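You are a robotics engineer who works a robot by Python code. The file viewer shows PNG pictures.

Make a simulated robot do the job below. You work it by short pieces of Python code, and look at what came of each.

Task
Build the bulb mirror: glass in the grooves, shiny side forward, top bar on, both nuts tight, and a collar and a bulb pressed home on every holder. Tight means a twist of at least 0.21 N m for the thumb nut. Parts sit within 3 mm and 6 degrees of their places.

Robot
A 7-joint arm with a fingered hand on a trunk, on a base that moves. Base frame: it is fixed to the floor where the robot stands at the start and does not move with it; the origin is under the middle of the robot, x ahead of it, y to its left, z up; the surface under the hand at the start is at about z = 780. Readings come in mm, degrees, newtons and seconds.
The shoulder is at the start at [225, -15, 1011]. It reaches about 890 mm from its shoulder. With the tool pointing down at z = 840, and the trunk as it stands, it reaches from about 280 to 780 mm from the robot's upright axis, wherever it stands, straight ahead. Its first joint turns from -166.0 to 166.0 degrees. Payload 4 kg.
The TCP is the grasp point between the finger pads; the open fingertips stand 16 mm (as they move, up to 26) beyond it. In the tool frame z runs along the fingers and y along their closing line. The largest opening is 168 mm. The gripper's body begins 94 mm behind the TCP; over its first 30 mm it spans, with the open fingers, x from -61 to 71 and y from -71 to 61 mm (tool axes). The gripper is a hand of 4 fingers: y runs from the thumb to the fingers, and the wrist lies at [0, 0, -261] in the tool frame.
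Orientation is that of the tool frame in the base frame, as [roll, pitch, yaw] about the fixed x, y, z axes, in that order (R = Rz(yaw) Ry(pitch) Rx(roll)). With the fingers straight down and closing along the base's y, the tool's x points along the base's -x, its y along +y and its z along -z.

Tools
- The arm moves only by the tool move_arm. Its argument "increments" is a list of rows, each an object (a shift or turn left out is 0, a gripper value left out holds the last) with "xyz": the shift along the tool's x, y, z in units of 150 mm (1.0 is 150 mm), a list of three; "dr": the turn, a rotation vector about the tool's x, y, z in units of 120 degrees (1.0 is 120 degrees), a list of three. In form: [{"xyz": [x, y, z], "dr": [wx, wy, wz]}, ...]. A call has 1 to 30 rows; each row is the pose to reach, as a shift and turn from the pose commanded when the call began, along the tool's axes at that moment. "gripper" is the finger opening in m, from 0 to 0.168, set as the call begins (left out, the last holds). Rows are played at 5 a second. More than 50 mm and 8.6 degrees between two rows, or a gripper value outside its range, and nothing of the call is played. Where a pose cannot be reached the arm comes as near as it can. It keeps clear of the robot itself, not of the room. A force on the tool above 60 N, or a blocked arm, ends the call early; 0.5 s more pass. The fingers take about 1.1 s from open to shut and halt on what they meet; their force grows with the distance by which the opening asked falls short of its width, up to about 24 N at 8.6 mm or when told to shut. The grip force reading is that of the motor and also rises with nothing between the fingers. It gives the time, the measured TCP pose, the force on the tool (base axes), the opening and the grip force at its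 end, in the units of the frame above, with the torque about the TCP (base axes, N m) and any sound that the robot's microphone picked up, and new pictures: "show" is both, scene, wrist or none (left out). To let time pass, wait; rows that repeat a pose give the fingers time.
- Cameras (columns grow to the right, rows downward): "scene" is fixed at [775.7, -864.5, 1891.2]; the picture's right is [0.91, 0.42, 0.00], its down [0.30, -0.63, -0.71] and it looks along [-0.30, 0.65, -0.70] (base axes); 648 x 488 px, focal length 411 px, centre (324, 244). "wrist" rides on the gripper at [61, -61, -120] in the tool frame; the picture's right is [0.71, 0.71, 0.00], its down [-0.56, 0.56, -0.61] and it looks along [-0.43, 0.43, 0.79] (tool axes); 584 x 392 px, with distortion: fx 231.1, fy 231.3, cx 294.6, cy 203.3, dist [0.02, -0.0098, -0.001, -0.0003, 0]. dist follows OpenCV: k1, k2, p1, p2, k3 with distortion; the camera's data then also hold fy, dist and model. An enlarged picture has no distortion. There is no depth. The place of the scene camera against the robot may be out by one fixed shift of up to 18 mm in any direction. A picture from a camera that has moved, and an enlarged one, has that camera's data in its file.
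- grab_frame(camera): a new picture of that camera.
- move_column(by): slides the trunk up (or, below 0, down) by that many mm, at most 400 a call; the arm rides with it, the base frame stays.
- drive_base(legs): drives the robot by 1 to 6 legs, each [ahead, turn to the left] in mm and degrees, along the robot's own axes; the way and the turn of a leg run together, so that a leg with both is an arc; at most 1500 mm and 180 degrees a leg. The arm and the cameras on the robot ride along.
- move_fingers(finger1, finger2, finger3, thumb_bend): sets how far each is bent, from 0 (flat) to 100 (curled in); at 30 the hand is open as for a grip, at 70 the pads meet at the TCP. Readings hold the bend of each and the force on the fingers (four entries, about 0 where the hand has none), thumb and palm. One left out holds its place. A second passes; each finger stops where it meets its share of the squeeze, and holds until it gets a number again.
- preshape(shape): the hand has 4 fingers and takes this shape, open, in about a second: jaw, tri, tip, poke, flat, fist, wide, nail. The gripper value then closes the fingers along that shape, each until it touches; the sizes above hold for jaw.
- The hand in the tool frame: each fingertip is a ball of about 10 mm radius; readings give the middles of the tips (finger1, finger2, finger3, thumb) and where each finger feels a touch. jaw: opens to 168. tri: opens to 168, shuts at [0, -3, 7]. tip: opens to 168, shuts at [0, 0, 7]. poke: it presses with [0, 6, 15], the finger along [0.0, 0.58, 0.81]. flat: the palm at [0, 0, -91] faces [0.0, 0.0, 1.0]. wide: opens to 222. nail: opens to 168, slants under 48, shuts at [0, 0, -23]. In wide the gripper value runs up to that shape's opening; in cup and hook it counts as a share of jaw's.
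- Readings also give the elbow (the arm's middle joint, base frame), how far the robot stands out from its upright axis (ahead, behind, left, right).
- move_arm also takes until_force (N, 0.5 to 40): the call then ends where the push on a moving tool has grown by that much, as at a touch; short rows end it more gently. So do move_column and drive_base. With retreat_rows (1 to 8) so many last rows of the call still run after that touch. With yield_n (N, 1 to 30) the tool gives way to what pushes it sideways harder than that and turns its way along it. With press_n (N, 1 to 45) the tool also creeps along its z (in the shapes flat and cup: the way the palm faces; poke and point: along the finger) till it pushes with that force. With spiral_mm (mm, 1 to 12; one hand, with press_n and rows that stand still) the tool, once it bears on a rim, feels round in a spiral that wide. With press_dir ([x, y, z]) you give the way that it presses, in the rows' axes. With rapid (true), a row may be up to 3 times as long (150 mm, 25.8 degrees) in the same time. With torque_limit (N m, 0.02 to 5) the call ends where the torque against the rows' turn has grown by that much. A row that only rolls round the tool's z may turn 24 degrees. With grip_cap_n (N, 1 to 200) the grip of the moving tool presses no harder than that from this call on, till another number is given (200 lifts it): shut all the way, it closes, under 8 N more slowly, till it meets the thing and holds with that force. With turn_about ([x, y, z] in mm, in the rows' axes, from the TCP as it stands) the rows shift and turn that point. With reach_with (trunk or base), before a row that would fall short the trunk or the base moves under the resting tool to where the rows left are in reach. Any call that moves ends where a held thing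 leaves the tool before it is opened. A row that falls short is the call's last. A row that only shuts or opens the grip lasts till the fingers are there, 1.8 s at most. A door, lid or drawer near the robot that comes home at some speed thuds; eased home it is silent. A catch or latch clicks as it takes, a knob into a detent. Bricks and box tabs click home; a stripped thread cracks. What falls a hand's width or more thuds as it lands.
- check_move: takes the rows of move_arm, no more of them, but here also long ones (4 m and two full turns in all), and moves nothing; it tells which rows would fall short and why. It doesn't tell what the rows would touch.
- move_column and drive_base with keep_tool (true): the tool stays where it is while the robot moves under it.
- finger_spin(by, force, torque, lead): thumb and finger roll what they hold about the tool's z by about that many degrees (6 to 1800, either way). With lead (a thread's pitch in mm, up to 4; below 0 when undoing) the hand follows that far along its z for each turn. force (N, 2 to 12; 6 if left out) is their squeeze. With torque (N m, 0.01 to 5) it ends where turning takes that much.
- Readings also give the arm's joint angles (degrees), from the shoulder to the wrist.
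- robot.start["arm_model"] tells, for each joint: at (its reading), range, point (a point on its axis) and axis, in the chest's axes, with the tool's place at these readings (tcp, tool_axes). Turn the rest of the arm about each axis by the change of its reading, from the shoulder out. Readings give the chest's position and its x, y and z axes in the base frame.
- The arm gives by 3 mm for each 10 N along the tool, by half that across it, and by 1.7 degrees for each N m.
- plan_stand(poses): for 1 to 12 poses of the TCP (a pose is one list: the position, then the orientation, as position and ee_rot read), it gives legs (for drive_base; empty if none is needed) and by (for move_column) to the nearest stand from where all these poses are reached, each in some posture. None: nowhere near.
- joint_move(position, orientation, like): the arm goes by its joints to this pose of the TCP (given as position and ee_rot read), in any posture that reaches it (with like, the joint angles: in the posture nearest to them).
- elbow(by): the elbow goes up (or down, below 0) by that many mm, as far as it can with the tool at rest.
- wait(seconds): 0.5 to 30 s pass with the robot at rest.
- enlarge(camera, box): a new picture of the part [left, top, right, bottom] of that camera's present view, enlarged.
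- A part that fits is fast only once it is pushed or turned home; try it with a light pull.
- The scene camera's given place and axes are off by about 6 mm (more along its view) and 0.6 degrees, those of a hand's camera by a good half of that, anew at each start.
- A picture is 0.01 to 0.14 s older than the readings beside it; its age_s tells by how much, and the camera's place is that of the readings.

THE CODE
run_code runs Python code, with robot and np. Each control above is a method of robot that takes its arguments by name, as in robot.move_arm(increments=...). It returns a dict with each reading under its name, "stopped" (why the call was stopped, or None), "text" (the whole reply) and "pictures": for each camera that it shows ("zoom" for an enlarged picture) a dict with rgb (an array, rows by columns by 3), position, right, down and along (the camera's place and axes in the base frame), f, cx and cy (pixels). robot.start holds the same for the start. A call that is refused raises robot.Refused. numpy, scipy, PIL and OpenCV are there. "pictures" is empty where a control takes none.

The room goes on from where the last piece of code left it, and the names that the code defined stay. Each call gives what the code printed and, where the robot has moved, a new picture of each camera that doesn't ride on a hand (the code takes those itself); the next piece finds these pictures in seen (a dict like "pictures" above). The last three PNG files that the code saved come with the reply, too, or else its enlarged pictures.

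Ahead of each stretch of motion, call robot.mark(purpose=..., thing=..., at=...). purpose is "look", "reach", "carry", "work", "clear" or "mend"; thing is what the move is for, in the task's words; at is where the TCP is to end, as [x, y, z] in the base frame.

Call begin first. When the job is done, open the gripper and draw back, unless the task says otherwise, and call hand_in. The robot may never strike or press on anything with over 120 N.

Request:
begin()

```text
The code runs in /workdir/runs/start0.
clock: 0.0
position: [345.7, 162.6, 1236.7]
ee_rot: [-179.9, 0.1, -179.9]
wrist_force: [0.6, 0.2, -0.2]
wrist_torque: [0.02, 0.03, 0.0]
width: 168.0
gripper_force: 0.1
shape: jaw
bend: [30.0, 30.0, 30.0, 30.0]
finger forces: [0.1, 0.1, 0.1, 0.1, 0.1, 0.0]
fingertips: [[92.8, 0.0, 6.7], [-0.2, 93.0, 6.6], [-92.8, -0.3, 7.4], [-0.6, -92.9, 7.2]]
joint angles: [5.1, -61.2, -15.4, 82.5, 0.0, 112.8, -33.9]
elbow: [205.0, -43.3, 1351.4]
trunk travel left (down, up): [-575.0, 15.0]
robot x, y, heading: [1.4, -1.3, 0.2]
stands out: [450.0, 255.0, 269.0, 267.0]
chest position: [0.3, 0.0, 1090.4]
chest axes: [[1.0, 0.0, 0.0], [0.0, 1.0, -0.0001], [0.0, 0.0001, 1.0]]
at 0 s; pictures: scene
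```

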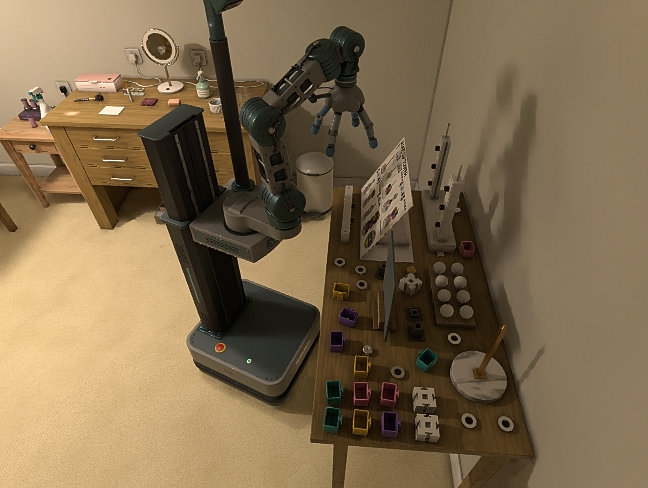

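```python
from PIL import Image
import json
print(robot.start.keys())
for k,v in robot.start.items():
    if k not in('pictures',): print(k, v)
def save(p,name):
    Image.fromarray(np.asarray(p['rgb']).astype(np.uint8)).save(name)
r=robot.grab_frame(camera='wrist'); 
print(r['text'])
p=r['pictures']['wrist']; print({k:v for k,v in p.items() if k!='rgb'})
save(p,'w0.png')
r=robot.enlarge(camera='scene',box=[310,110,500,290]); save(r['pictures']['zoom'],'z1.png'); print({k:v for k,v in r['pictures']['zoom'].items() if k!='rgb'}, r['pictures']['zoom']['rgb'].shape)
r=robot.enlarge(camera='scene',box=[300,250,540,460]); save(r['pictures']['zoom'],'z2.png')
```

```text
dict_keys(['stopped', 'text', 'clock', 'position', 'ee_rot', 'wrist_force', 'wrist_torque', 'width', 'gripper_force', 'shape', 'bend', 'finger forces', 'fingertips', 'joint angles', 'elbow', 'trunk travel left (down, up)', 'robot x, y, heading', 'stands out', 'chest position', 'chest axes', 'pictures', 'arm_model'])
stopped None
text clock: 0.0
position: [345.7, 162.6, 1236.7]
ee_rot: [-179.9, 0.1, -179.9]
wrist_force: [0.6, 0.2, -0.2]
wrist_torque: [0.02, 0.03, 0.0]
width: 168.0
gripper_force: 0.1
shape: jaw
bend: [30.0, 30.0, 30.0, 30.0]
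finger forces: [0.1, 0.1, 0.1, 0.1, 0.1, 0.0]
fingertips: [[92.8, 0.0, 6.7], [-0.2, 93.0, 6.6], [-92.8, -0.3, 7.4], [-0.6, -92.9, 7.2]]
joint angles: [5.1, -61.2, -15.4, 82.5, 0.0, 112.8, -33.9]
elbow: [205.0, -43.3, 1351.4]
trunk travel left (down, up): [-575.0, 15.0]
robot x, y, heading: [1.4, -1.3, 0.2]
stands out: [450.0, 255.0, 269.0, 267.0]
chest position: [0.3, 0.0, 1090.4]
chest axes: [[1.0, 0.0, 0.0], [0.0, 1.0, -0.0001], [0.0, 0.0001, 1.0]]
clock 0.0
position [345.7, 162.6, 1236.7]
ee_rot [-179.9, 0.1, -179.9]
wrist_force [0.6, 0.2, -0.2]
wrist_torque [0.02, 0.03, 0.0]
width 168.0
gripper_force 0.1
shape jaw
bend [30.0, 30.0, 30.0, 30.0]
finger forces [0.1, 0.1, 0.1, 0.1, 0.1, 0.0]
fingertips [[92.8, 0.0, 6.7], [-0.2, 93.0, 6.6], [-92.8, -0.3, 7.4], [-0.6, -92.9, 7.2]]
joint angles [5.1, -61.2, -15.4, 82.5, 0.0, 112.8, -33.9]
elbow [205.0, -43.3, 1351.4]
trunk travel left (down, up) [-575.0, 15.0]
robot x, y, heading [1.4, -1.3, 0.2]
stands out [450.0, 255.0, 269.0, 267.0]
chest position [0.3, 0.0, 1090.4]
chest axes [[1.0, 0.0, 0.0], [0.0, 1.0, -0.0001], [0.0, 0.0001, 1.0]]
arm_model {'at': [5.12, -61.19, -15.37, 82.54, 0.01, 112.83, -33.93], 'range': [[-164.0, 164.0], [-135.0, 135.0], [-84.0, 118.0], [2.0, 147.0], [-84.0, 84.0], [-115.0, 115.0], [-172.0, 172.0]], 'point': [[60.0, -0.1, -159.7], [225.3, -14.9, -79.7], [225.3, -14.9, 0.1], [205.9, -43.8, 262.5], [306.9, 106.3, 377.7], [345.4, 163.6, 406.8], [345.4, 163.6, 336.8]], 'axis': [[0.0, 0.0001, -1.0], [0.0, 0.0001, -1.0], [-0.8298, 0.5581, 0.0], [-0.8298, 0.5581, 0.0], [0.2166, 0.322, -0.9216], [-0.8297, 0.5582, 0.0001], [0.0, 0.0001, -1.0]], 'slides': [False, False, False, False, False, False, False], 'tcp': [345.4, 163.6, 146.0], 'tool_axes': [[-1.0, 0.0, 0.0], [0.0, 1.0, 0.0001], [0.0, 0.0001, -1.0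]]}
taken
{'position': array([ 284.2,  102.4, 1356.4]), 'right': array([-7.068e-01,  7.074e-01, -4.000e-04]), 'down': array([0.5587, 0.5587, 0.6129]), 'along': array([ 0.4338,  0.433 , -0.7901]), 'f': 231.1, 'cx': 294.6, 'cy': 203.3, 'fy': 231.3, 'dist': array([ 0.02  , -0.0098, -0.001 , -0.0003,  0.    ]), 'model': 'radial', 'age_s': 0.107}
{'position': array([ 775.7, -864.5, 1891.2]), 'right': array([0.9064, 0.4225, 0.    ]), 'down': array([ 0.2955, -0.634 , -0.7147]), 'along': array([-0.3019,  0.6478, -0.6994]), 'f': 1115.5, 'cx': 104.4, 'cy': 363.3, 'age_s': 0.109} (488, 648, 3)
at 0 s; pictures: w0.png, z1.png, z2.png
```

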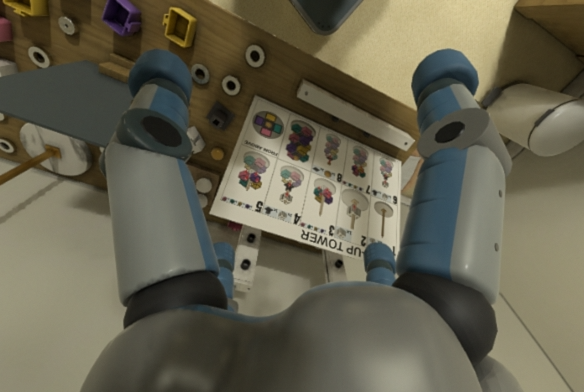

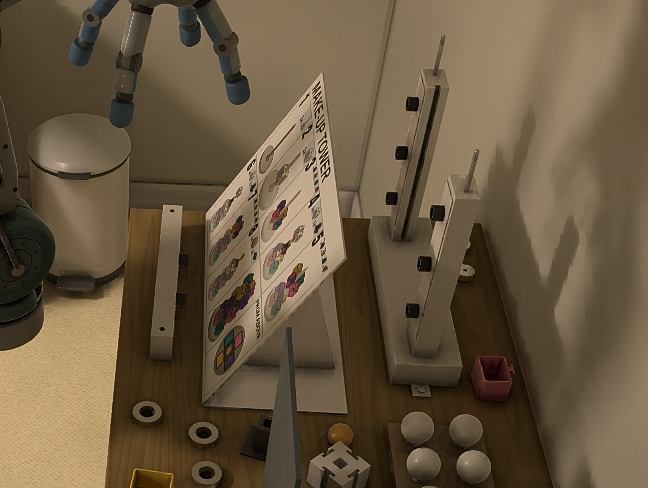

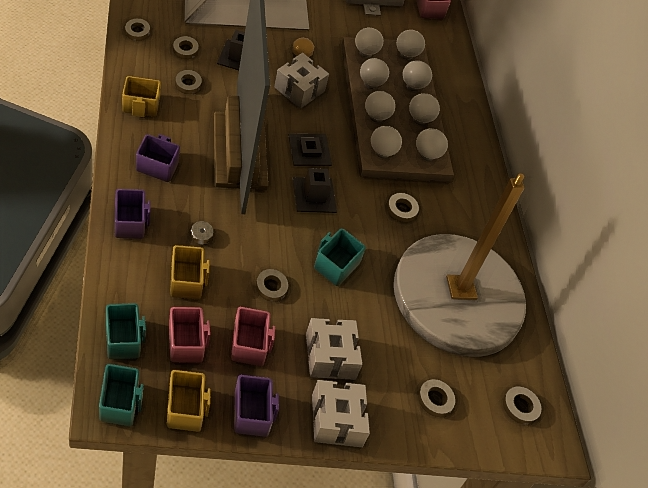

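```python
Z={}
def zoom(box,name,cam='scene'):
    r=robot.enlarge(camera=cam,box=box); p=r['pictures']['zoom']; save(p,name+'.png'); Z[name]=p; return p
zoom([400,110,510,193],'a1'); zoom([400,180,510,263],'a2'); zoom([315,175,425,258],'a3')
```

```text
at 0 s; pictures: a1.png, a2.png, a3.png
```

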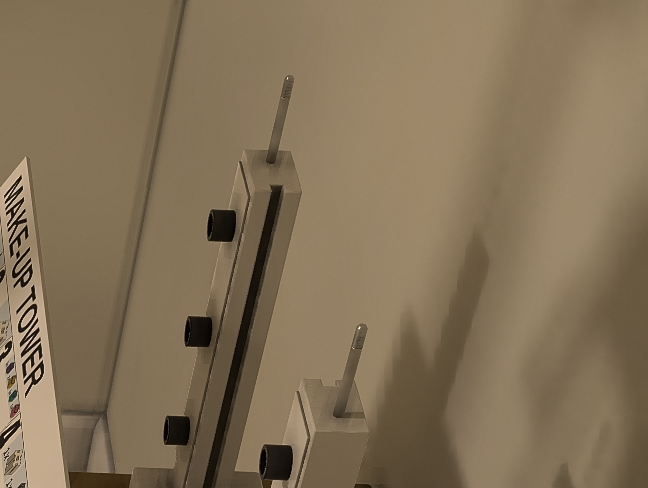

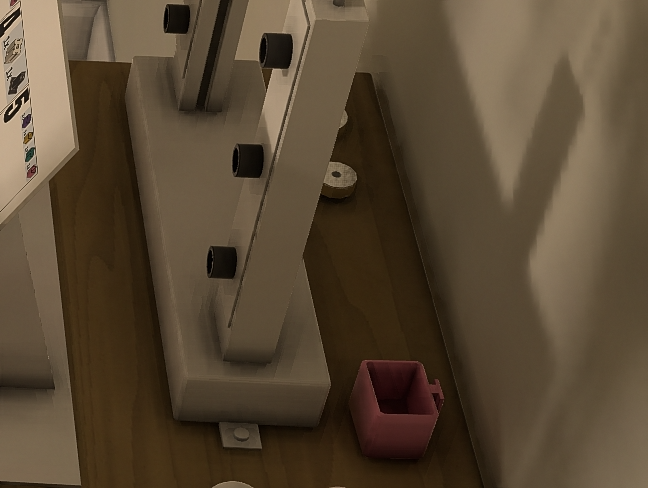

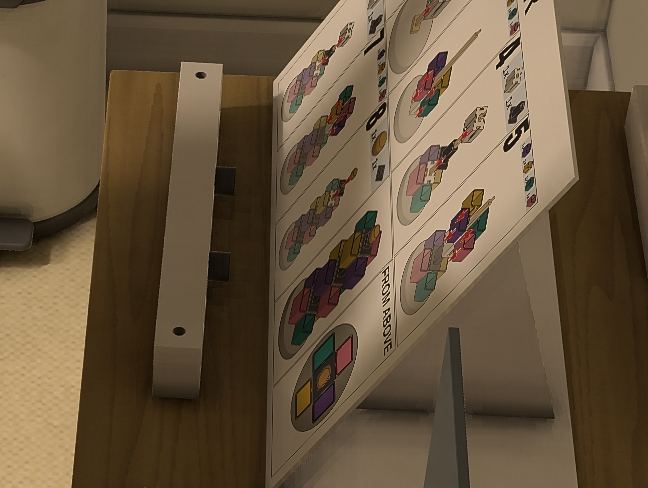

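```python
zoom([320,225,430,308],'a4'); zoom([400,245,510,328],'a5'); zoom([340,290,450,373],'a6')
```

```text
at 0 s; pictures: a4.png, a5.png, a6.png
```

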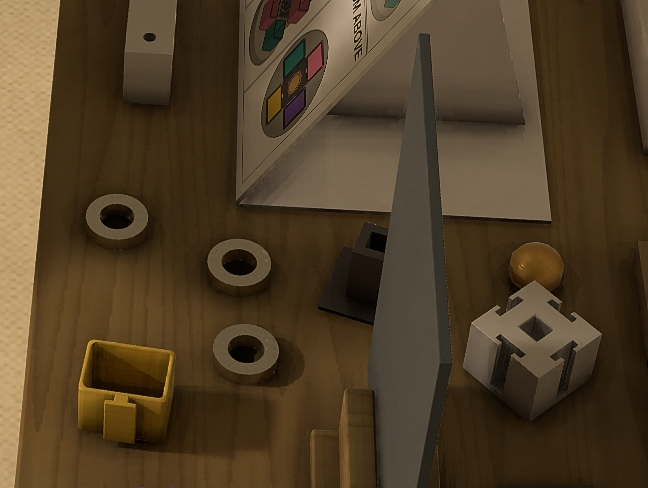

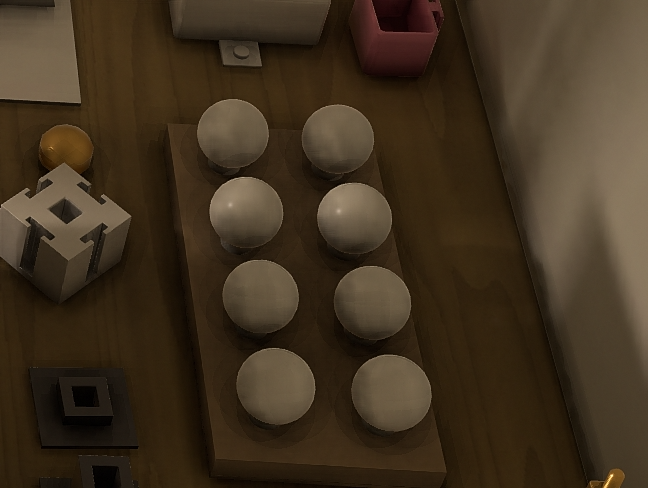

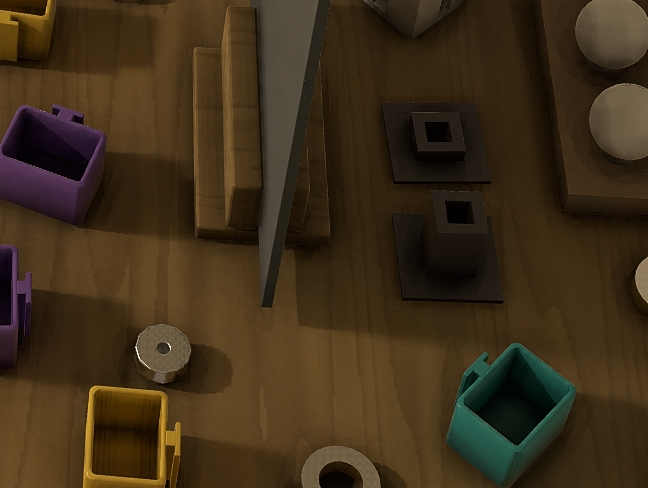

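```python
import cv2
from scipy.spatial.transform import Rotation as Rot
np.set_printoptions(precision=1,suppress=True,linewidth=160)
S0=robot.start['pictures']['scene']
def ray(p,px,py):
    if 'dist' in p and p.get('dist') is not None:
        K=np.array([[p['f'],0,p['cx']],[0,p.get('fy',p['f']),p['cy']],[0,0,1.]])
        q=cv2.undistortPoints(np.array([[[px,py]]],float),K,np.array(p['dist'],float))[0,0]
    else: q=np.array([(px-p['cx'])/p['f'],(py-p['cy'])/p.get('fy',p['f'])])
    d=q[0]*np.array(p['right'])+q[1]*np.array(p['down'])+np.array(p['along'])
    return np.array(p['position'],float),d/np.linalg.norm(d)
def onz(p,px,py,z):
    o,d=ray(p,px,py); return o+d*(z-o[2])/d[2]
def proj(p,X):
    X=np.atleast_2d(np.array(X,float))-np.array(p['position'])
    c=np.stack([X@np.array(p['right']),X@np.array(p['down']),X@np.array(p['along'])],1)
    x=c[:,0]/c[:,2]; y=c[:,1]/c[:,2]
    if p.get('dist') is not None:
        k1,k2,p1,p2,k3=p['dist']; r2=x*x+y*y; s=1+k1*r2+k2*r2*r2+k3*r2**3
        x,y=x*s+2*p1*x*y+p2*(r2+2*x*x), y*s+p1*(r2+2*y*y)+2*p2*x*y
    return np.stack([p['f']*x+p['cx'],p.get('fy',p['f'])*y+p['cy']],1).squeeze()
def tri(*rays):
    A=np.zeros((3,3));b=np.zeros(3)
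    for o,d in rays:
        M=np.eye(3)-np.outer(d,d);A+=M;b+=M@o
    X=np.linalg.solve(A,b)
    return X,[round(float(np.linalg.norm(np.cross(X-o,d))),1) for o,d in rays]
W0=robot.grab_frame(camera='wrist')['pictures']['wrist']
for n,q in dict(nl=(311,441),nr=(534,457),fl=(333.5,187),fr=(463,192.5)).items(): print(n,onz(S0,*q,780))
print('collars'); 
for s,w in [((117,214),(255,55)),((239,260),(231,85)),((246,346),(200,73))]:
    print(tri(ray(Z['a4'],*s),ray(W0,*w)))
print('card corner',tri(ray(Z['a3'],578,179),ray(W0,211,214)))
print('bar hole',tri(ray(Z['a3'],179,331),ray(W0,305,92)))
zoom([290,60,400,170],'h0')
zoom([160,0,440,200],'w1','wrist')
zoom([180,140,420,310],'w2','wrist')
```

```text
nl [ 574.  -511.5  780. ]
nr [1101.7 -308.4  780. ]
fl [179.9 515.1 780. ]
fr [716.2 720.3 780. ]
collars
(array([386.4,  86.6, 796.1]), [8.8, 8.8])
(array([468.2,  84.6, 792.3]), [9.2, 9.2])
(array([496.6,  24. , 790.9]), [9.0, 9.0])
card corner (array([ 592.6,  195.1, 1040.4]), [10.9, 10.9])
bar hole (array([357.2, 202.5, 836. ]), [9.6, 9.6])
at 0 s; pictures: h0.png, w1.png, w2.png
```

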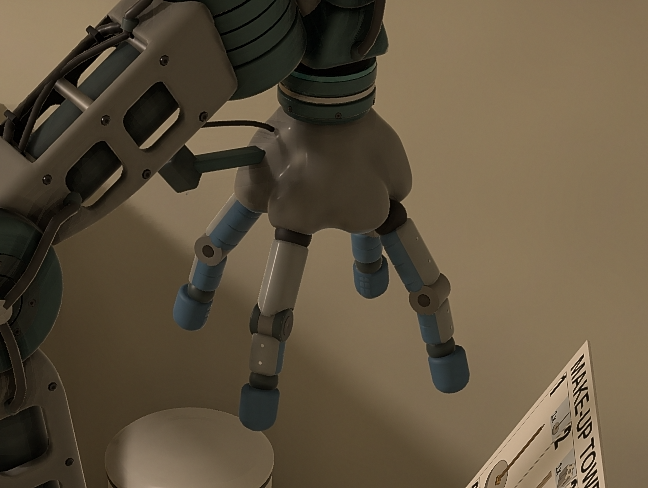

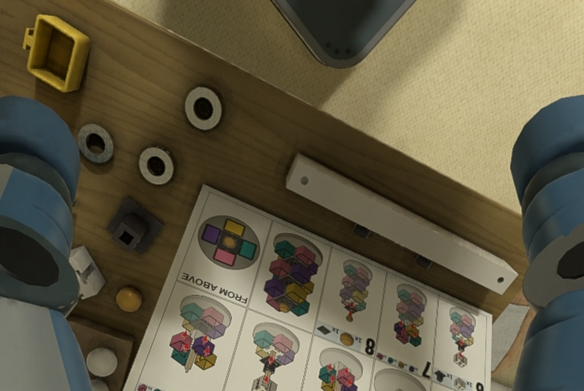

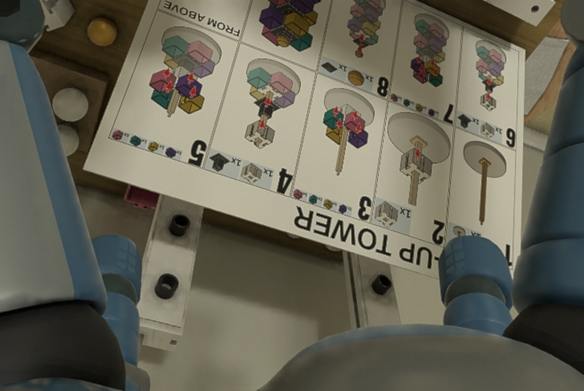

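```python
from PIL import ImageDraw
def Rof(r): return Rot.from_euler('xyz',r['ee_rot'],degrees=True).as_matrix()
def tipsW(r): return np.array(r['position'])+np.array(r['fingertips'])@Rof(r).T
def draw(p,pts,name,scale=1,rad=3,col=(255,0,0),gain=1.0):
    im=Image.fromarray(np.clip(np.asarray(p['rgb'])*gain,0,255).astype(np.uint8))
    if scale!=1: im=im.resize((int(im.width*scale),int(im.height*scale)),Image.BICUBIC)
    d=ImageDraw.Draw(im)
    if len(pts):
        for q in np.atleast_2d(proj(p,pts)):
            x,y=(q+0.5)*scale-0.5; d.ellipse([x-rad,y-rad,x+rad,y+rad],outline=col)
    im.save(name+'.png')
T=tipsW(robot.start); print(T); print(proj(Z['h0'],T)); print(proj(W0,T))
draw(Z['h0'],T,'h0d',scale=2,gain=1.5)
draw(W0,T,'w0d',scale=2,gain=1.3)
```

```text
[[ 252.9  162.4 1229.8]
 [ 345.7  255.6 1229.9]
 [ 438.5  162.4 1229.5]
 [ 346.5   69.7 1229.7]]
[[174.  343.7]
 [346.5 311.3]
 [421.2 404. ]
 [239.4 440.8]]
[[428.7  75.4]
 [372.5 254.3]
 [214.8 253.6]
 [155.9  76.7]]
at 0 s; pictures: h0d.png, w0d.png
```

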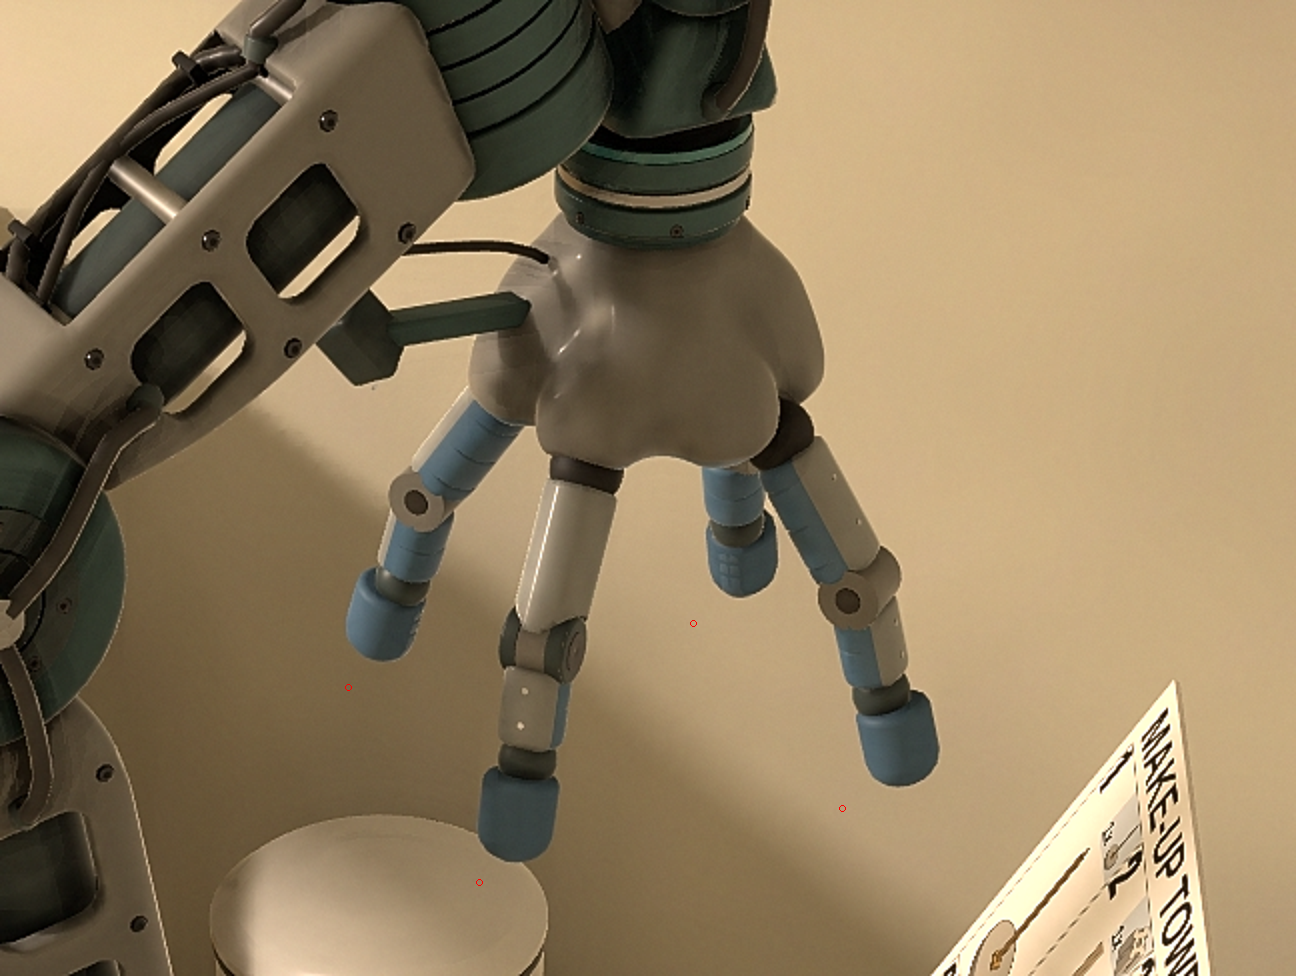

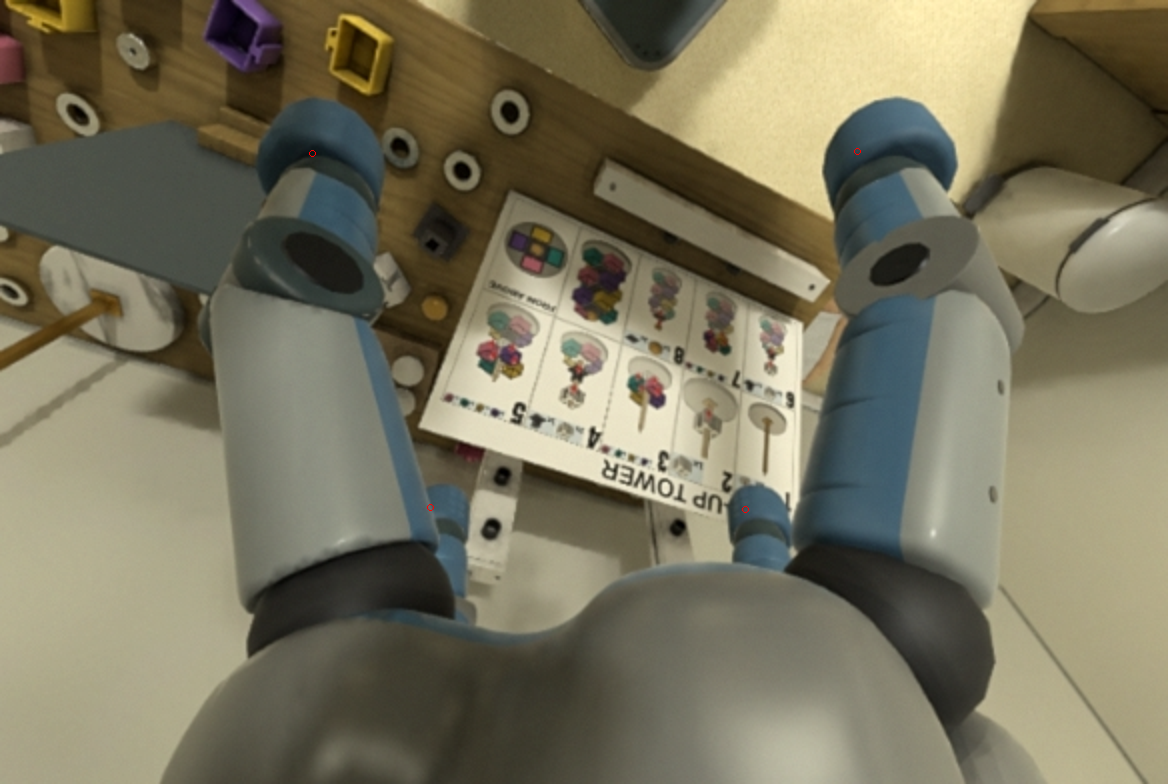

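```python
from scipy.optimize import least_squares
CAL=dict(s=np.zeros(6),w=np.zeros(6))  # camera-axes shift (mm) and turn (deg)
def kind(p): return 's' if abs(p['position'][2]-1891.2)<1 else 'w'
def cor(p,cal=None):
    c=(cal or CAL)[kind(p)]
    A=np.stack([p['right'],p['down'],p['along']],1).astype(float)
    U,_,Vt=np.linalg.svd(A);A=U@Vt
    q=dict(p); q['position']=np.array(p['position'])+A@c[:3]
    B=A@Rot.from_rotvec(np.radians(c[3:])).as_matrix()
    q['right'],q['down'],q['along']=B.T
    return q
OBS=[]; KNOWN={}; LM={}
def ob(name,p,x,y,sig=None):
    q={k:v for k,v in p.items() if k!='rgb'}
    f0=411 if kind(p)=='s' else 231.1
    OBS.append((name,q,np.array([x,y],float),(sig or 0.4)*p['f']/f0))
def ba(verbose=True,extra=None):
    from collections import Counter
    cnt=Counter(o[0] for o in OBS)
    names=[n for n in cnt if cnt[n]>1 and n not in KNOWN]
    for n in names:
        if n not in LM: LM[n]=tri(*[ray(cor(o[1]),*o[2]) for o in OBS if o[0]==n])[0]
    x0=np.concatenate([CAL['s'],CAL['w']]+[LM[n] for n in names])
    use=[o for o in OBS if o[0] in names or o[0] in KNOWN]
    def f(x):
        cal=dict(s=x[:6],w=x[6:12]); L={n:x[12+3*i:15+3*i] for i,n in enumerate(names)}; L.update(KNOWN)
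        res=[x[:3]/12,x[3:6]/0.45,x[6:9]/2.5,x[9:12]/0.3]
        cache={}
        for n,p,uv,s in use:
            key=(tuple(p['position']),tuple(p['along']),p['f'],p['cx'],p['cy'])
            if key not in cache: cache[key]=cor(p,cal)
            res.append((proj(cache[key],L[n])-uv)/s)
        if extra: res.append(np.array(extra(L)))
        return np.concatenate(res)
    s=least_squares(f,x0,loss='soft_l1',f_scale=1.5)
    CAL['s']=s.x[:6];CAL['w']=s.x[6:12]
    for i,n in enumerate(names): LM[n]=s.x[12+3*i:15+3*i]
    rr=s.fun[12:12+2*len(use)].reshape(-1,2)
    if verbose:
        print('cal',np.round(CAL['s'],2).tolist(),np.round(CAL['w'],2).tolist(),'rms',rr.std().round(2))
        for (n,p,uv,sg),e in zip(use,rr):
            if np.linalg.norm(e)>2.5: print(' bad',n,kind(p),uv,e)
    return names
for i,(s,w) in enumerate([((191,314),(445,80)),((371,284),(380,256)),((450,375),(222,254)),((258.5,413),(160,79))]):
    KNOWN['t0_%d'%i]=T[i]; ob('t0_%d'%i,Z['h0'],*s,0.6); ob('t0_%d'%i,W0,*w,2)
for n,(zs,s,zw,w) in dict(c1=('a4',(117,214),'w1',(203,107)),c2=('a4',(239,260),'w1',(156,165)),c3=('a4',(246,346),'w1',(96,143)),
   cardTR=('a3',(578,179),'w2',(84,170)),barR=('a3',(179,331),'w1',(304,181)),barL=('a3',(201,75),'w1',(500,280)),ball=('a4',(536,267),'w1',(129,299)),
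   cardBR=('a4',(238,199),'w1',(203,184)),hR3=('a2',(265,50),'w2',(166,288)),hR2=('a2',(237,160),'w2',(179,226)),hL3=('a1',(212,225),'w2',(380,285))).items():
    ob(n,Z[zs],*s); ob(n,Z[zw],*w)
ob('nut1',Z['a6'],163,348); ob('nut1',W0,66.5,25.5)
ob('c4',Z['z2'],272,282); ob('c4',W0,39,57)
for n in ba(): print(n,LM[n])
```

```text
Traceback (most recent call last):
  File "code6", line 52, in <module>
    ob('c4',Z['z2'],272,282); ob('c4',W0,39,57)
            ~^^^^^^
KeyError: 'z2'
at 0 s; pictures: none, as the robot has not moved
```

```python
zoom([300,250,540,460],'z2')
ob('c4',Z['z2'],272,282); ob('c4',W0,39,57)
for n in ba(): print(n,LM[n])
Sc=cor(S0)
for n,q in dict(nl=(311,441),nr=(534,457),fl=(333.5,187),fr=(463,192.5)).items(): print(n,onz(Sc,*q,780))
zoom([430,385,540,468],'a7'); zoom([380,320,490,403],'a8'); zoom([440,180,490,230],'a9')
```

```text
cal [-7.14, -1.82, 20.88, -0.72, -0.22, -0.32] [-5.17, -2.51, 2.09, -0.15, 0.06, 0.12] rms 5.54
 bad hL3 s [212. 225.] [-0.9 45.6]
c1 [384.6  79.6 781. ]
c2 [466.1  77.1 780.5]
c3 [494.7  17.1 780.1]
cardTR [ 586.2  182.1 1037. ]
barR [354.3 201.6 814.6]
barL [260.5 459.7 810.6]
ball [629.2 148.5 779.9]
cardBR [445.4 127.8 775.6]
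hR3 [ 656.9  316.  1037.7]
hR2 [657.6 317.  956.3]
hL3 [578.2 562.  947.8]
nut1 [ 605.2 -210.6  781.4]
c4 [ 708.  -239.   777.5]
nl [ 568.9 -518.8  780. ]
nr [1086.9 -314.9  780. ]
fl [181.7 471.9 780. ]
fr [701.3 676.5 780. ]
at 0 s; pictures: a7.png, a8.png, a9.png
```

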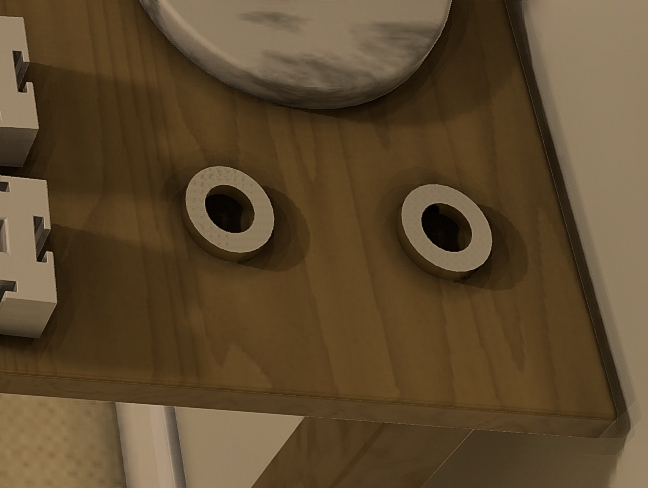

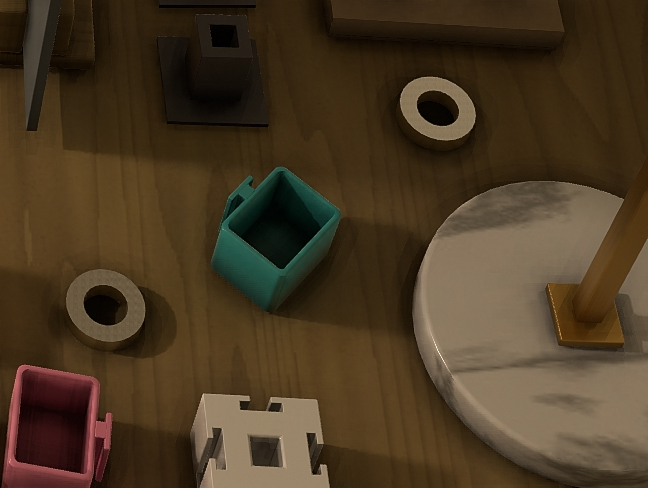

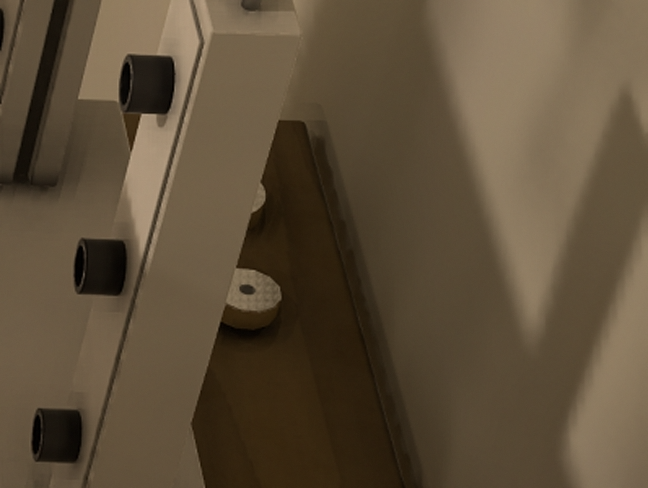

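```python
OBS[:]=[o for o in OBS if o[0]!='hL3']; LM.pop('hL3')
ob('hL2',Z['a1'],188,331); ob('hL2',Z['w2'],380,285)
names=ba()
Sc=cor(S0)
ZT=772
c={n:onz(Sc,*q,ZT) for n,q in dict(nl=(311,441),nr=(534,457),fl=(333.5,187),fr=(463,192.5)).items()}
print(c)
v=c['fl']-c['nl']; print(np.degrees(np.arctan2(v[1],v[0]))-90, np.linalg.norm(v)); v=c['nr']-c['nl']; print(np.degrees(np.arctan2(v[1],v[0])), np.linalg.norm(v))
TH=21.4
RT=Rot.from_euler('z',TH,degrees=True).as_matrix()
def t(X): return np.array(X,float)@RT      # base -> table axes (u,v,z)
def b(X): return np.array(X,float)@RT.T
for n in names: print(n,LM[n],t(LM[n]))
for n in c: print(n,t(c[n]))
def zs(n,x,y,z): return t(onz(cor(Z[n]),x,y,z))
def onu(p,x,y,u):
    o,d=ray(cor(p),x,y); o=t(o);d=t(d); return o+d*(u-o[0])/d[0]
def onv(p,x,y,v):
    o,d=ray(cor(p),x,y); o=t(o);d=t(d); return o+d*(v-o[1])/d[1]
print('frame base near bottom',zs('a2',173,419,ZT),zs('a2',320,426,ZT))
print('card base',zs('a4',238,204,ZT),zs('a4',551,221,ZT))
print('rack',zs('a6',195,240,ZT),zs('a6',329,245,ZT))
print('tray',zs('a5',215,478,ZT),zs('a5',443,487,ZT))
print('nut2',zs('a9',247,289,ZT+14),'c8',zs('a9',230,195,ZT+9))
print('c5',zs('a8',437,108,ZT+9),'c6',zs('a7',230,209,ZT+9),'c7',zs('a7',447,227,ZT+9))
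print('pink',zs('a2',359,458,ZT),zs('a2',421,460,ZT))
```

```text
cal [-5.59, 8.64, 23.7, -0.22, -0.3, -0.38] [-4.43, -2.28, 2.33, -0.06, -0.2, -0.0] rms 0.56
{'nl': array([ 567.3, -514.2,  772. ]), 'nr': array([1085.8, -309.4,  772. ]), 'fl': array([172.9, 488.8, 772. ]), 'fr': array([697.6, 695.7, 772. ])}
21.46587072455698 1077.8615391033993
21.557670332578976 557.4346751716691
c1 [384.8  77.8 786.6] [386.6 -67.9 786.6]
c2 [465.7  75.3 785.9] [461.  -99.8 785.9]
c3 [494.2  15.6 785. ] [ 465.9 -165.8  785. ]
cardTR [ 585.4  180.7 1038.8] [ 611.   -45.4 1038.8]
barR [354.6 198.5 821.3] [402.6  55.4 821.3]
barL [262.8 447.7 824.8] [408.1 320.9 824.8]
ball [627.6 145.9 785.5] [637.6 -93.1 785.5]
cardBR [445.1 125.5 781.6] [460.2 -45.5 781.6]
hR3 [ 655.6  313.9 1039.7] [ 724.9   53.  1039.7]
hR2 [656.  314.2 959.5] [725.4  53.2 959.5]
nut1 [ 604.6 -211.5  785.8] [ 485.8 -417.6  785.8]
c4 [ 707.  -240.   782.4] [ 570.7 -481.4  782.4]
hL2 [565.3 538.4 963.7] [722.8 295.  963.7]
nl [ 340.6 -685.8  772. ]
nr [ 898.  -684.3  772. ]
fl [339.3 392.1 772. ]
fr [903.3 393.2 772. ]
frame base near bottom [717.4  21.3 772. ] [809.5  21.7 772. ]
card base [461.3 -40.4 772. ] [654.2 -40.9 772. ]
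rack [ 503.3 -343.1  772. ] [ 574.2 -341.1  772. ]
tray [ 703.1 -311.9  772. ] [ 824.2 -308.9  772. ]
nut2 [853.4 256.6 786. ] c8 [858.2 326.4 781. ]
c5 [ 749.4 -358.4  781. ] c6 [ 749.8 -608.2  781. ] c7 [ 844.5 -609.4  781. ]
pink [829.5  -4.8 772. ] [867.8  -3.7 772. ]
at 0 s; pictures: none, as the robot has not moved
```

```python
def big(box,name,cam='scene',gain=1.8,scale=2):
    p=zoom(box,name+'_raw',cam); Z[name]=p
    import os; os.remove(name+'_raw.png')
    a=np.asarray(p['rgb']).astype(float); a=255*np.clip(a*gain/255,0,1)**0.85
    im=Image.fromarray(a.astype(np.uint8)).resize((int(a.shape[1]*scale),int(a.shape[0]*scale)),Image.BICUBIC); im.save(name+'.png')
    q=dict(p); q['rgb']=np.asarray(im); q['f']=p['f']*scale; q['cx']=(p['cx']+0.5)*scale-0.5; q['cy']=(p['cy']+0.5)*scale-0.5
    if 'fy' in q: q['fy']=p['fy']*scale
    Z[name]=q; return q
big([350,190,458,271],'b1'); big([335,225,463,345],'b2'); big([350,120,478,216],'b3')
```

```text
at 0 s; pictures: b1.png, b2.png, b3.png
```

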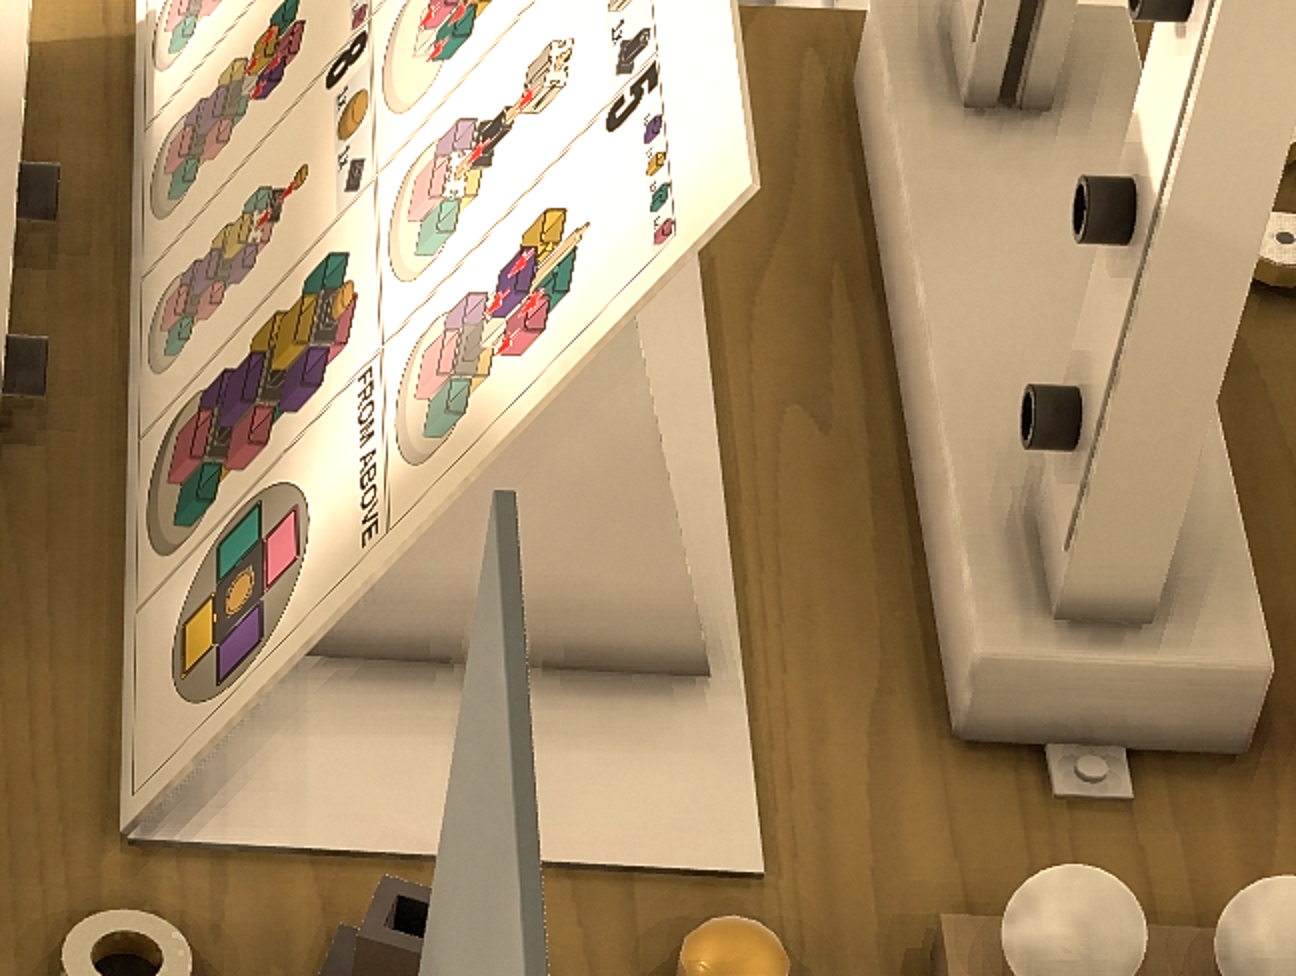

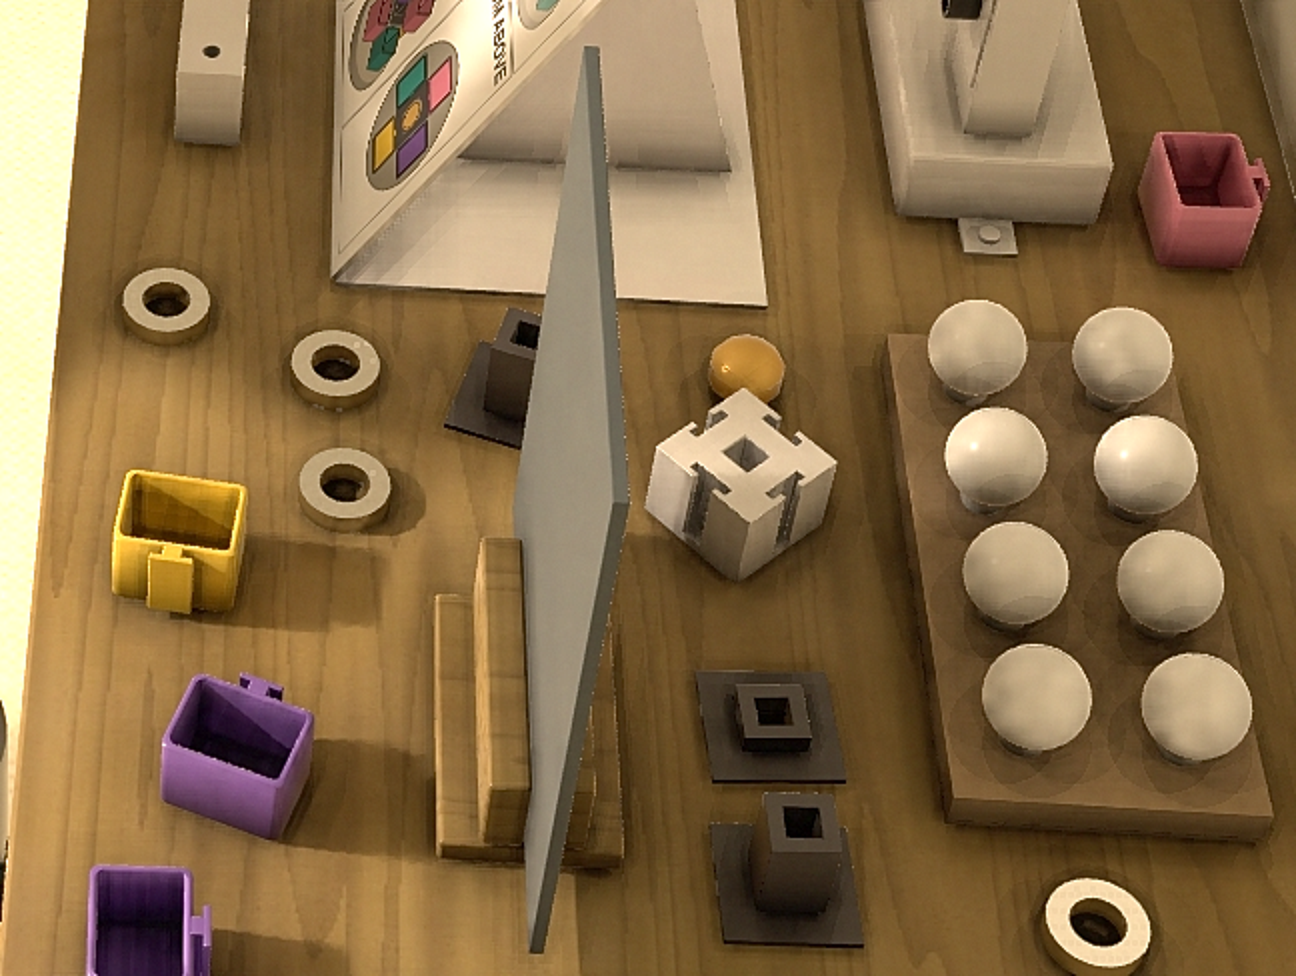

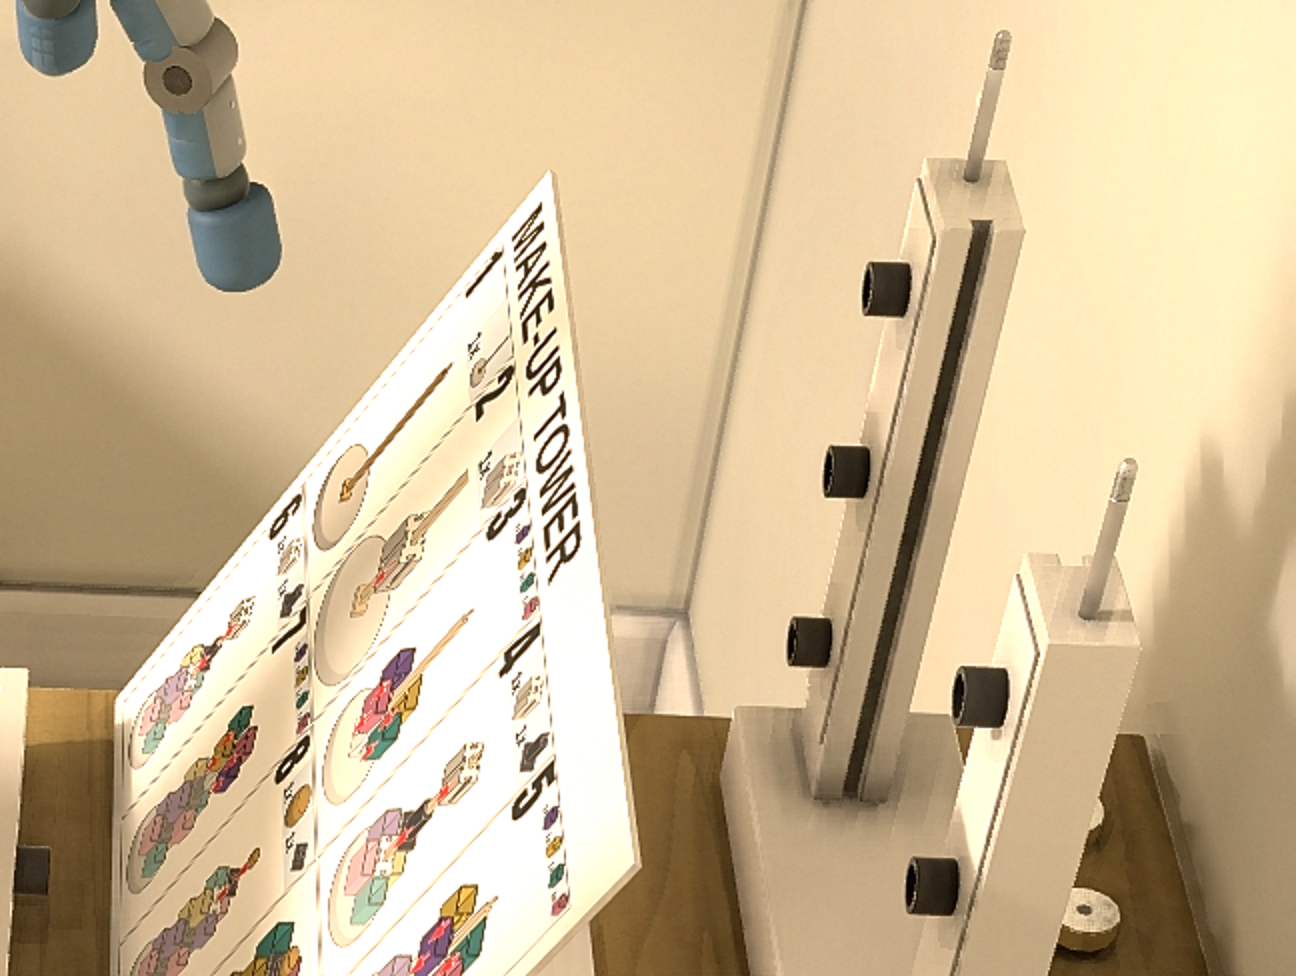

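```python
TH=21.5; RT=Rot.from_euler('z',TH,degrees=True).as_matrix()
ZT=777
print('card base',zs('b1',128,840,ZT),zs('b1',763,874,ZT))
w=zs('b1',710,676,ZT+2);print('wedge',w,onv(Z['b1'],636,316,w[1]))
print('card top R',onv(Z['b1'],759,188,-48),'card bottom L',zs('b3',115,700,ZT+4))
print('card top L',onu(Z['b3'],551,172,611))
a=zs('b1',953,740,ZT);a2=zs('b1',1250,752,ZT);print('fbase',a,a2, onv(Z['b1'],975,655,a[1]),onv(Z['b1'],1273,663,a[1]))
zb=onv(Z['b1'],975,655,a[1])[2]
p1=zs('b1',1055,618,zb);p2=zs('b1',1154,622,zb);print('post R foot',p1,p2)
print('post R top',onv(Z['b3'],1046,645,p1[1]),onv(Z['b3'],1140,646,p1[1]))
zt=onv(Z['b3'],1046,645,p1[1])[2]
print('post R top far',zs('b3',1028,553,zt),zs('b3',1058,555,zt),'stud',zs('b3',1088,613,zt))
print('post L foot',zs('b3',813,797,zb),zs('b3',886,800,zb),'groove',zs('b3',843,798,zb),zs('b3',860,798,zb))
print('post L top',zs('b3',940,228,zt),zs('b3',1024,231,zt),zs('b3',925,158,zt),zs('b3',1004,160,zt),'groove',zs('b3',972,220,zt),zs('b3',992,220,zt),'stud',zs('b3',972,178,zt))
sR=zs('b3',1088,613,zt); sL=zs('b3',972,178,zt)
print('stud tops',onv(Z['b3'],1129,459,sR[1]),onv(Z['b3'],1004,31,sL[1]))
print('fbase far',zs('b3',736,706,zb))
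for q in [(960,697),(911,886)]: print('hR',onv(Z['b3'],*q,sR[1]))
print('hR1',onv(Z['b1'],1029,417,sR[1]),onv(Z['b1'],1076,417,sR[1]))
for q in [(869,289),(830,471),(793,642)]: print('hL',onv(Z['b3'],*q,sL[1]))
r1=zs('b2',437,858,ZT);r2=zs('b2',622,868,ZT);print('rack',r1,r2,onv(Z['b2'],437,841,r1[1]),onv(Z['b2'],490,785,r1[1]),onv(Z['b2'],529,787,r1[1]))
zr=onv(Z['b2'],437,841,r1[1])[2]; print('rack far',zs('b2',436,595,zr))
g0=zs('b2',527,950,zr);g1=zs('b2',542,951,zr);print('glass bottom near',g0,g1,'far',zs('b2',513,510,zr))
gt=onv(Z['b2'],613,502,g0[1]);print('glass top near',gt,onv(Z['b2'],629,502,g0[1]),'far',zs('b2',584,46,gt[2]),zs('b2',599,46,gt[2]))
print('bar',zs('b2',175,140,ZT),zs('b2',240,143,ZT)); bb=zs('b2',175,140,ZT); bt=onv(Z['b2'],178,74,bb[1]); print(bt, zs('b2',211,51,bt[2]), zs('a3',201,75,bt[2]), zs('a3',181,62,bt[2]))
tr=zs('b2',949,825,ZT);print('tray',tr,zs('b2',1268,840,ZT),onv(Z['b2'],954,795,tr[1])); zt2=onv(Z['b2'],954,795,tr[1])[2]; print(zs('b2',888,334,zt2))
for q in [(977,348),(1122,356),(996,457),(1146,465),(1015,574),(1170,582),(1037,697),(1196,706)]: print('bulb',zs('b2',*q,820))
```

```text
card base [461.8 -46.3 777. ] [652.6 -47.  777. ]
wedge [642.8  35.  779. ] [600.2  35.  924.6]
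card top R [ 611.2  -48.  1041. ] card bottom L [462.  374.4 781. ]
card top L [ 611.   363.5 1047.1]
fbase [716.1  14.  777. ] [806.9  15.2 777. ] [716.1  14.  814. ] [804.9  14.  816.7]
post R foot [742.4  32.1 814. ] [772.4  32.4 814. ]
post R top [ 741.2   32.1 1074.7] [ 770.5   32.1 1075.8]
post R top far [ 743.    82.8 1074.7] [ 752.7   82.3 1074.7] stud [ 757.3   50.5 1074.7]
post L foot [743.3 285.3 814. ] [772.6 285.4 814. ] groove [755.4 285.5 814. ] [762.2 286.  814. ]
post L top [ 741.8  285.6 1074.7] [ 771.9  285.7 1074.7] [ 742.9  335.1 1074.7] [ 772.   335.8 1074.7] groove [ 754.1  292.  1074.7] [ 761.4  292.5 1074.7] stud [ 758.3  321.9 1074.7]
stud tops [ 756.7   50.5 1133.2] [ 757.5  321.9 1133.6]
fbase far [718.2 344.5 814. ]
hR [ 723.8   50.5 1039.4]
hR [723.7  50.5 959.2]
hR1 [724.5  50.5 878.9] [738.2  50.5 879.8]
hL [ 729.9  321.9 1026.7]
hL [730.2 321.9 945.6]
hL [730.4 321.9 863.7]
rack [ 502.  -345.8  777. ] [ 572.5 -345.4  777. ] [ 501.1 -345.8  788.4] [ 517.5 -345.8  826.8] [ 531.9 -345.8  827. ]
rack far [ 502.5 -227.8  788.4]
glass bottom near [ 533.6 -391.3  788.4] [ 539.1 -391.3  788.4] far [ 535.1 -181.   788.4]
glass top near [ 533.9 -391.3 1048.1] [ 538.9 -391.3 1048.5] far [ 534.6 -178.5 1048.1] [ 540.1 -178.1 1048.1]
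bar [386.1  40.4 777. ] [416.5  40.5 777. ]
[386.3  40.4 819.3] [400.8  56.9 819.3] [408.4 327.5 819.3] [393.6 342.  819.3]
tray [ 699.6 -317.   777. ] [ 821.2 -315.3  777. ] [ 697.7 -317.   796.9]
[699.  -78.4 796.9]
bulb [ 729.1 -105.4  820. ]
bulb [ 789.4 -105.7  820. ]
bulb [ 729.  -165.5  820. ]
bulb [ 789.5 -165.5  820. ]
bulb [ 728.4 -226.1  820. ]
bulb [ 789.  -225.9  820. ]
bulb [ 728.6 -285.9  820. ]
bulb [ 788.7 -285.9  820. ]
at 0 s; pictures: none, as the robot has not moved
```

```python
big([170,130,370,280],'f1',gain=1.4); big([160,270,400,450],'f2',gain=1.4); big([200,10,400,260],'f3',gain=1.6)
```

```text
at 0 s; pictures: f1.png, f2.png, f3.png
```

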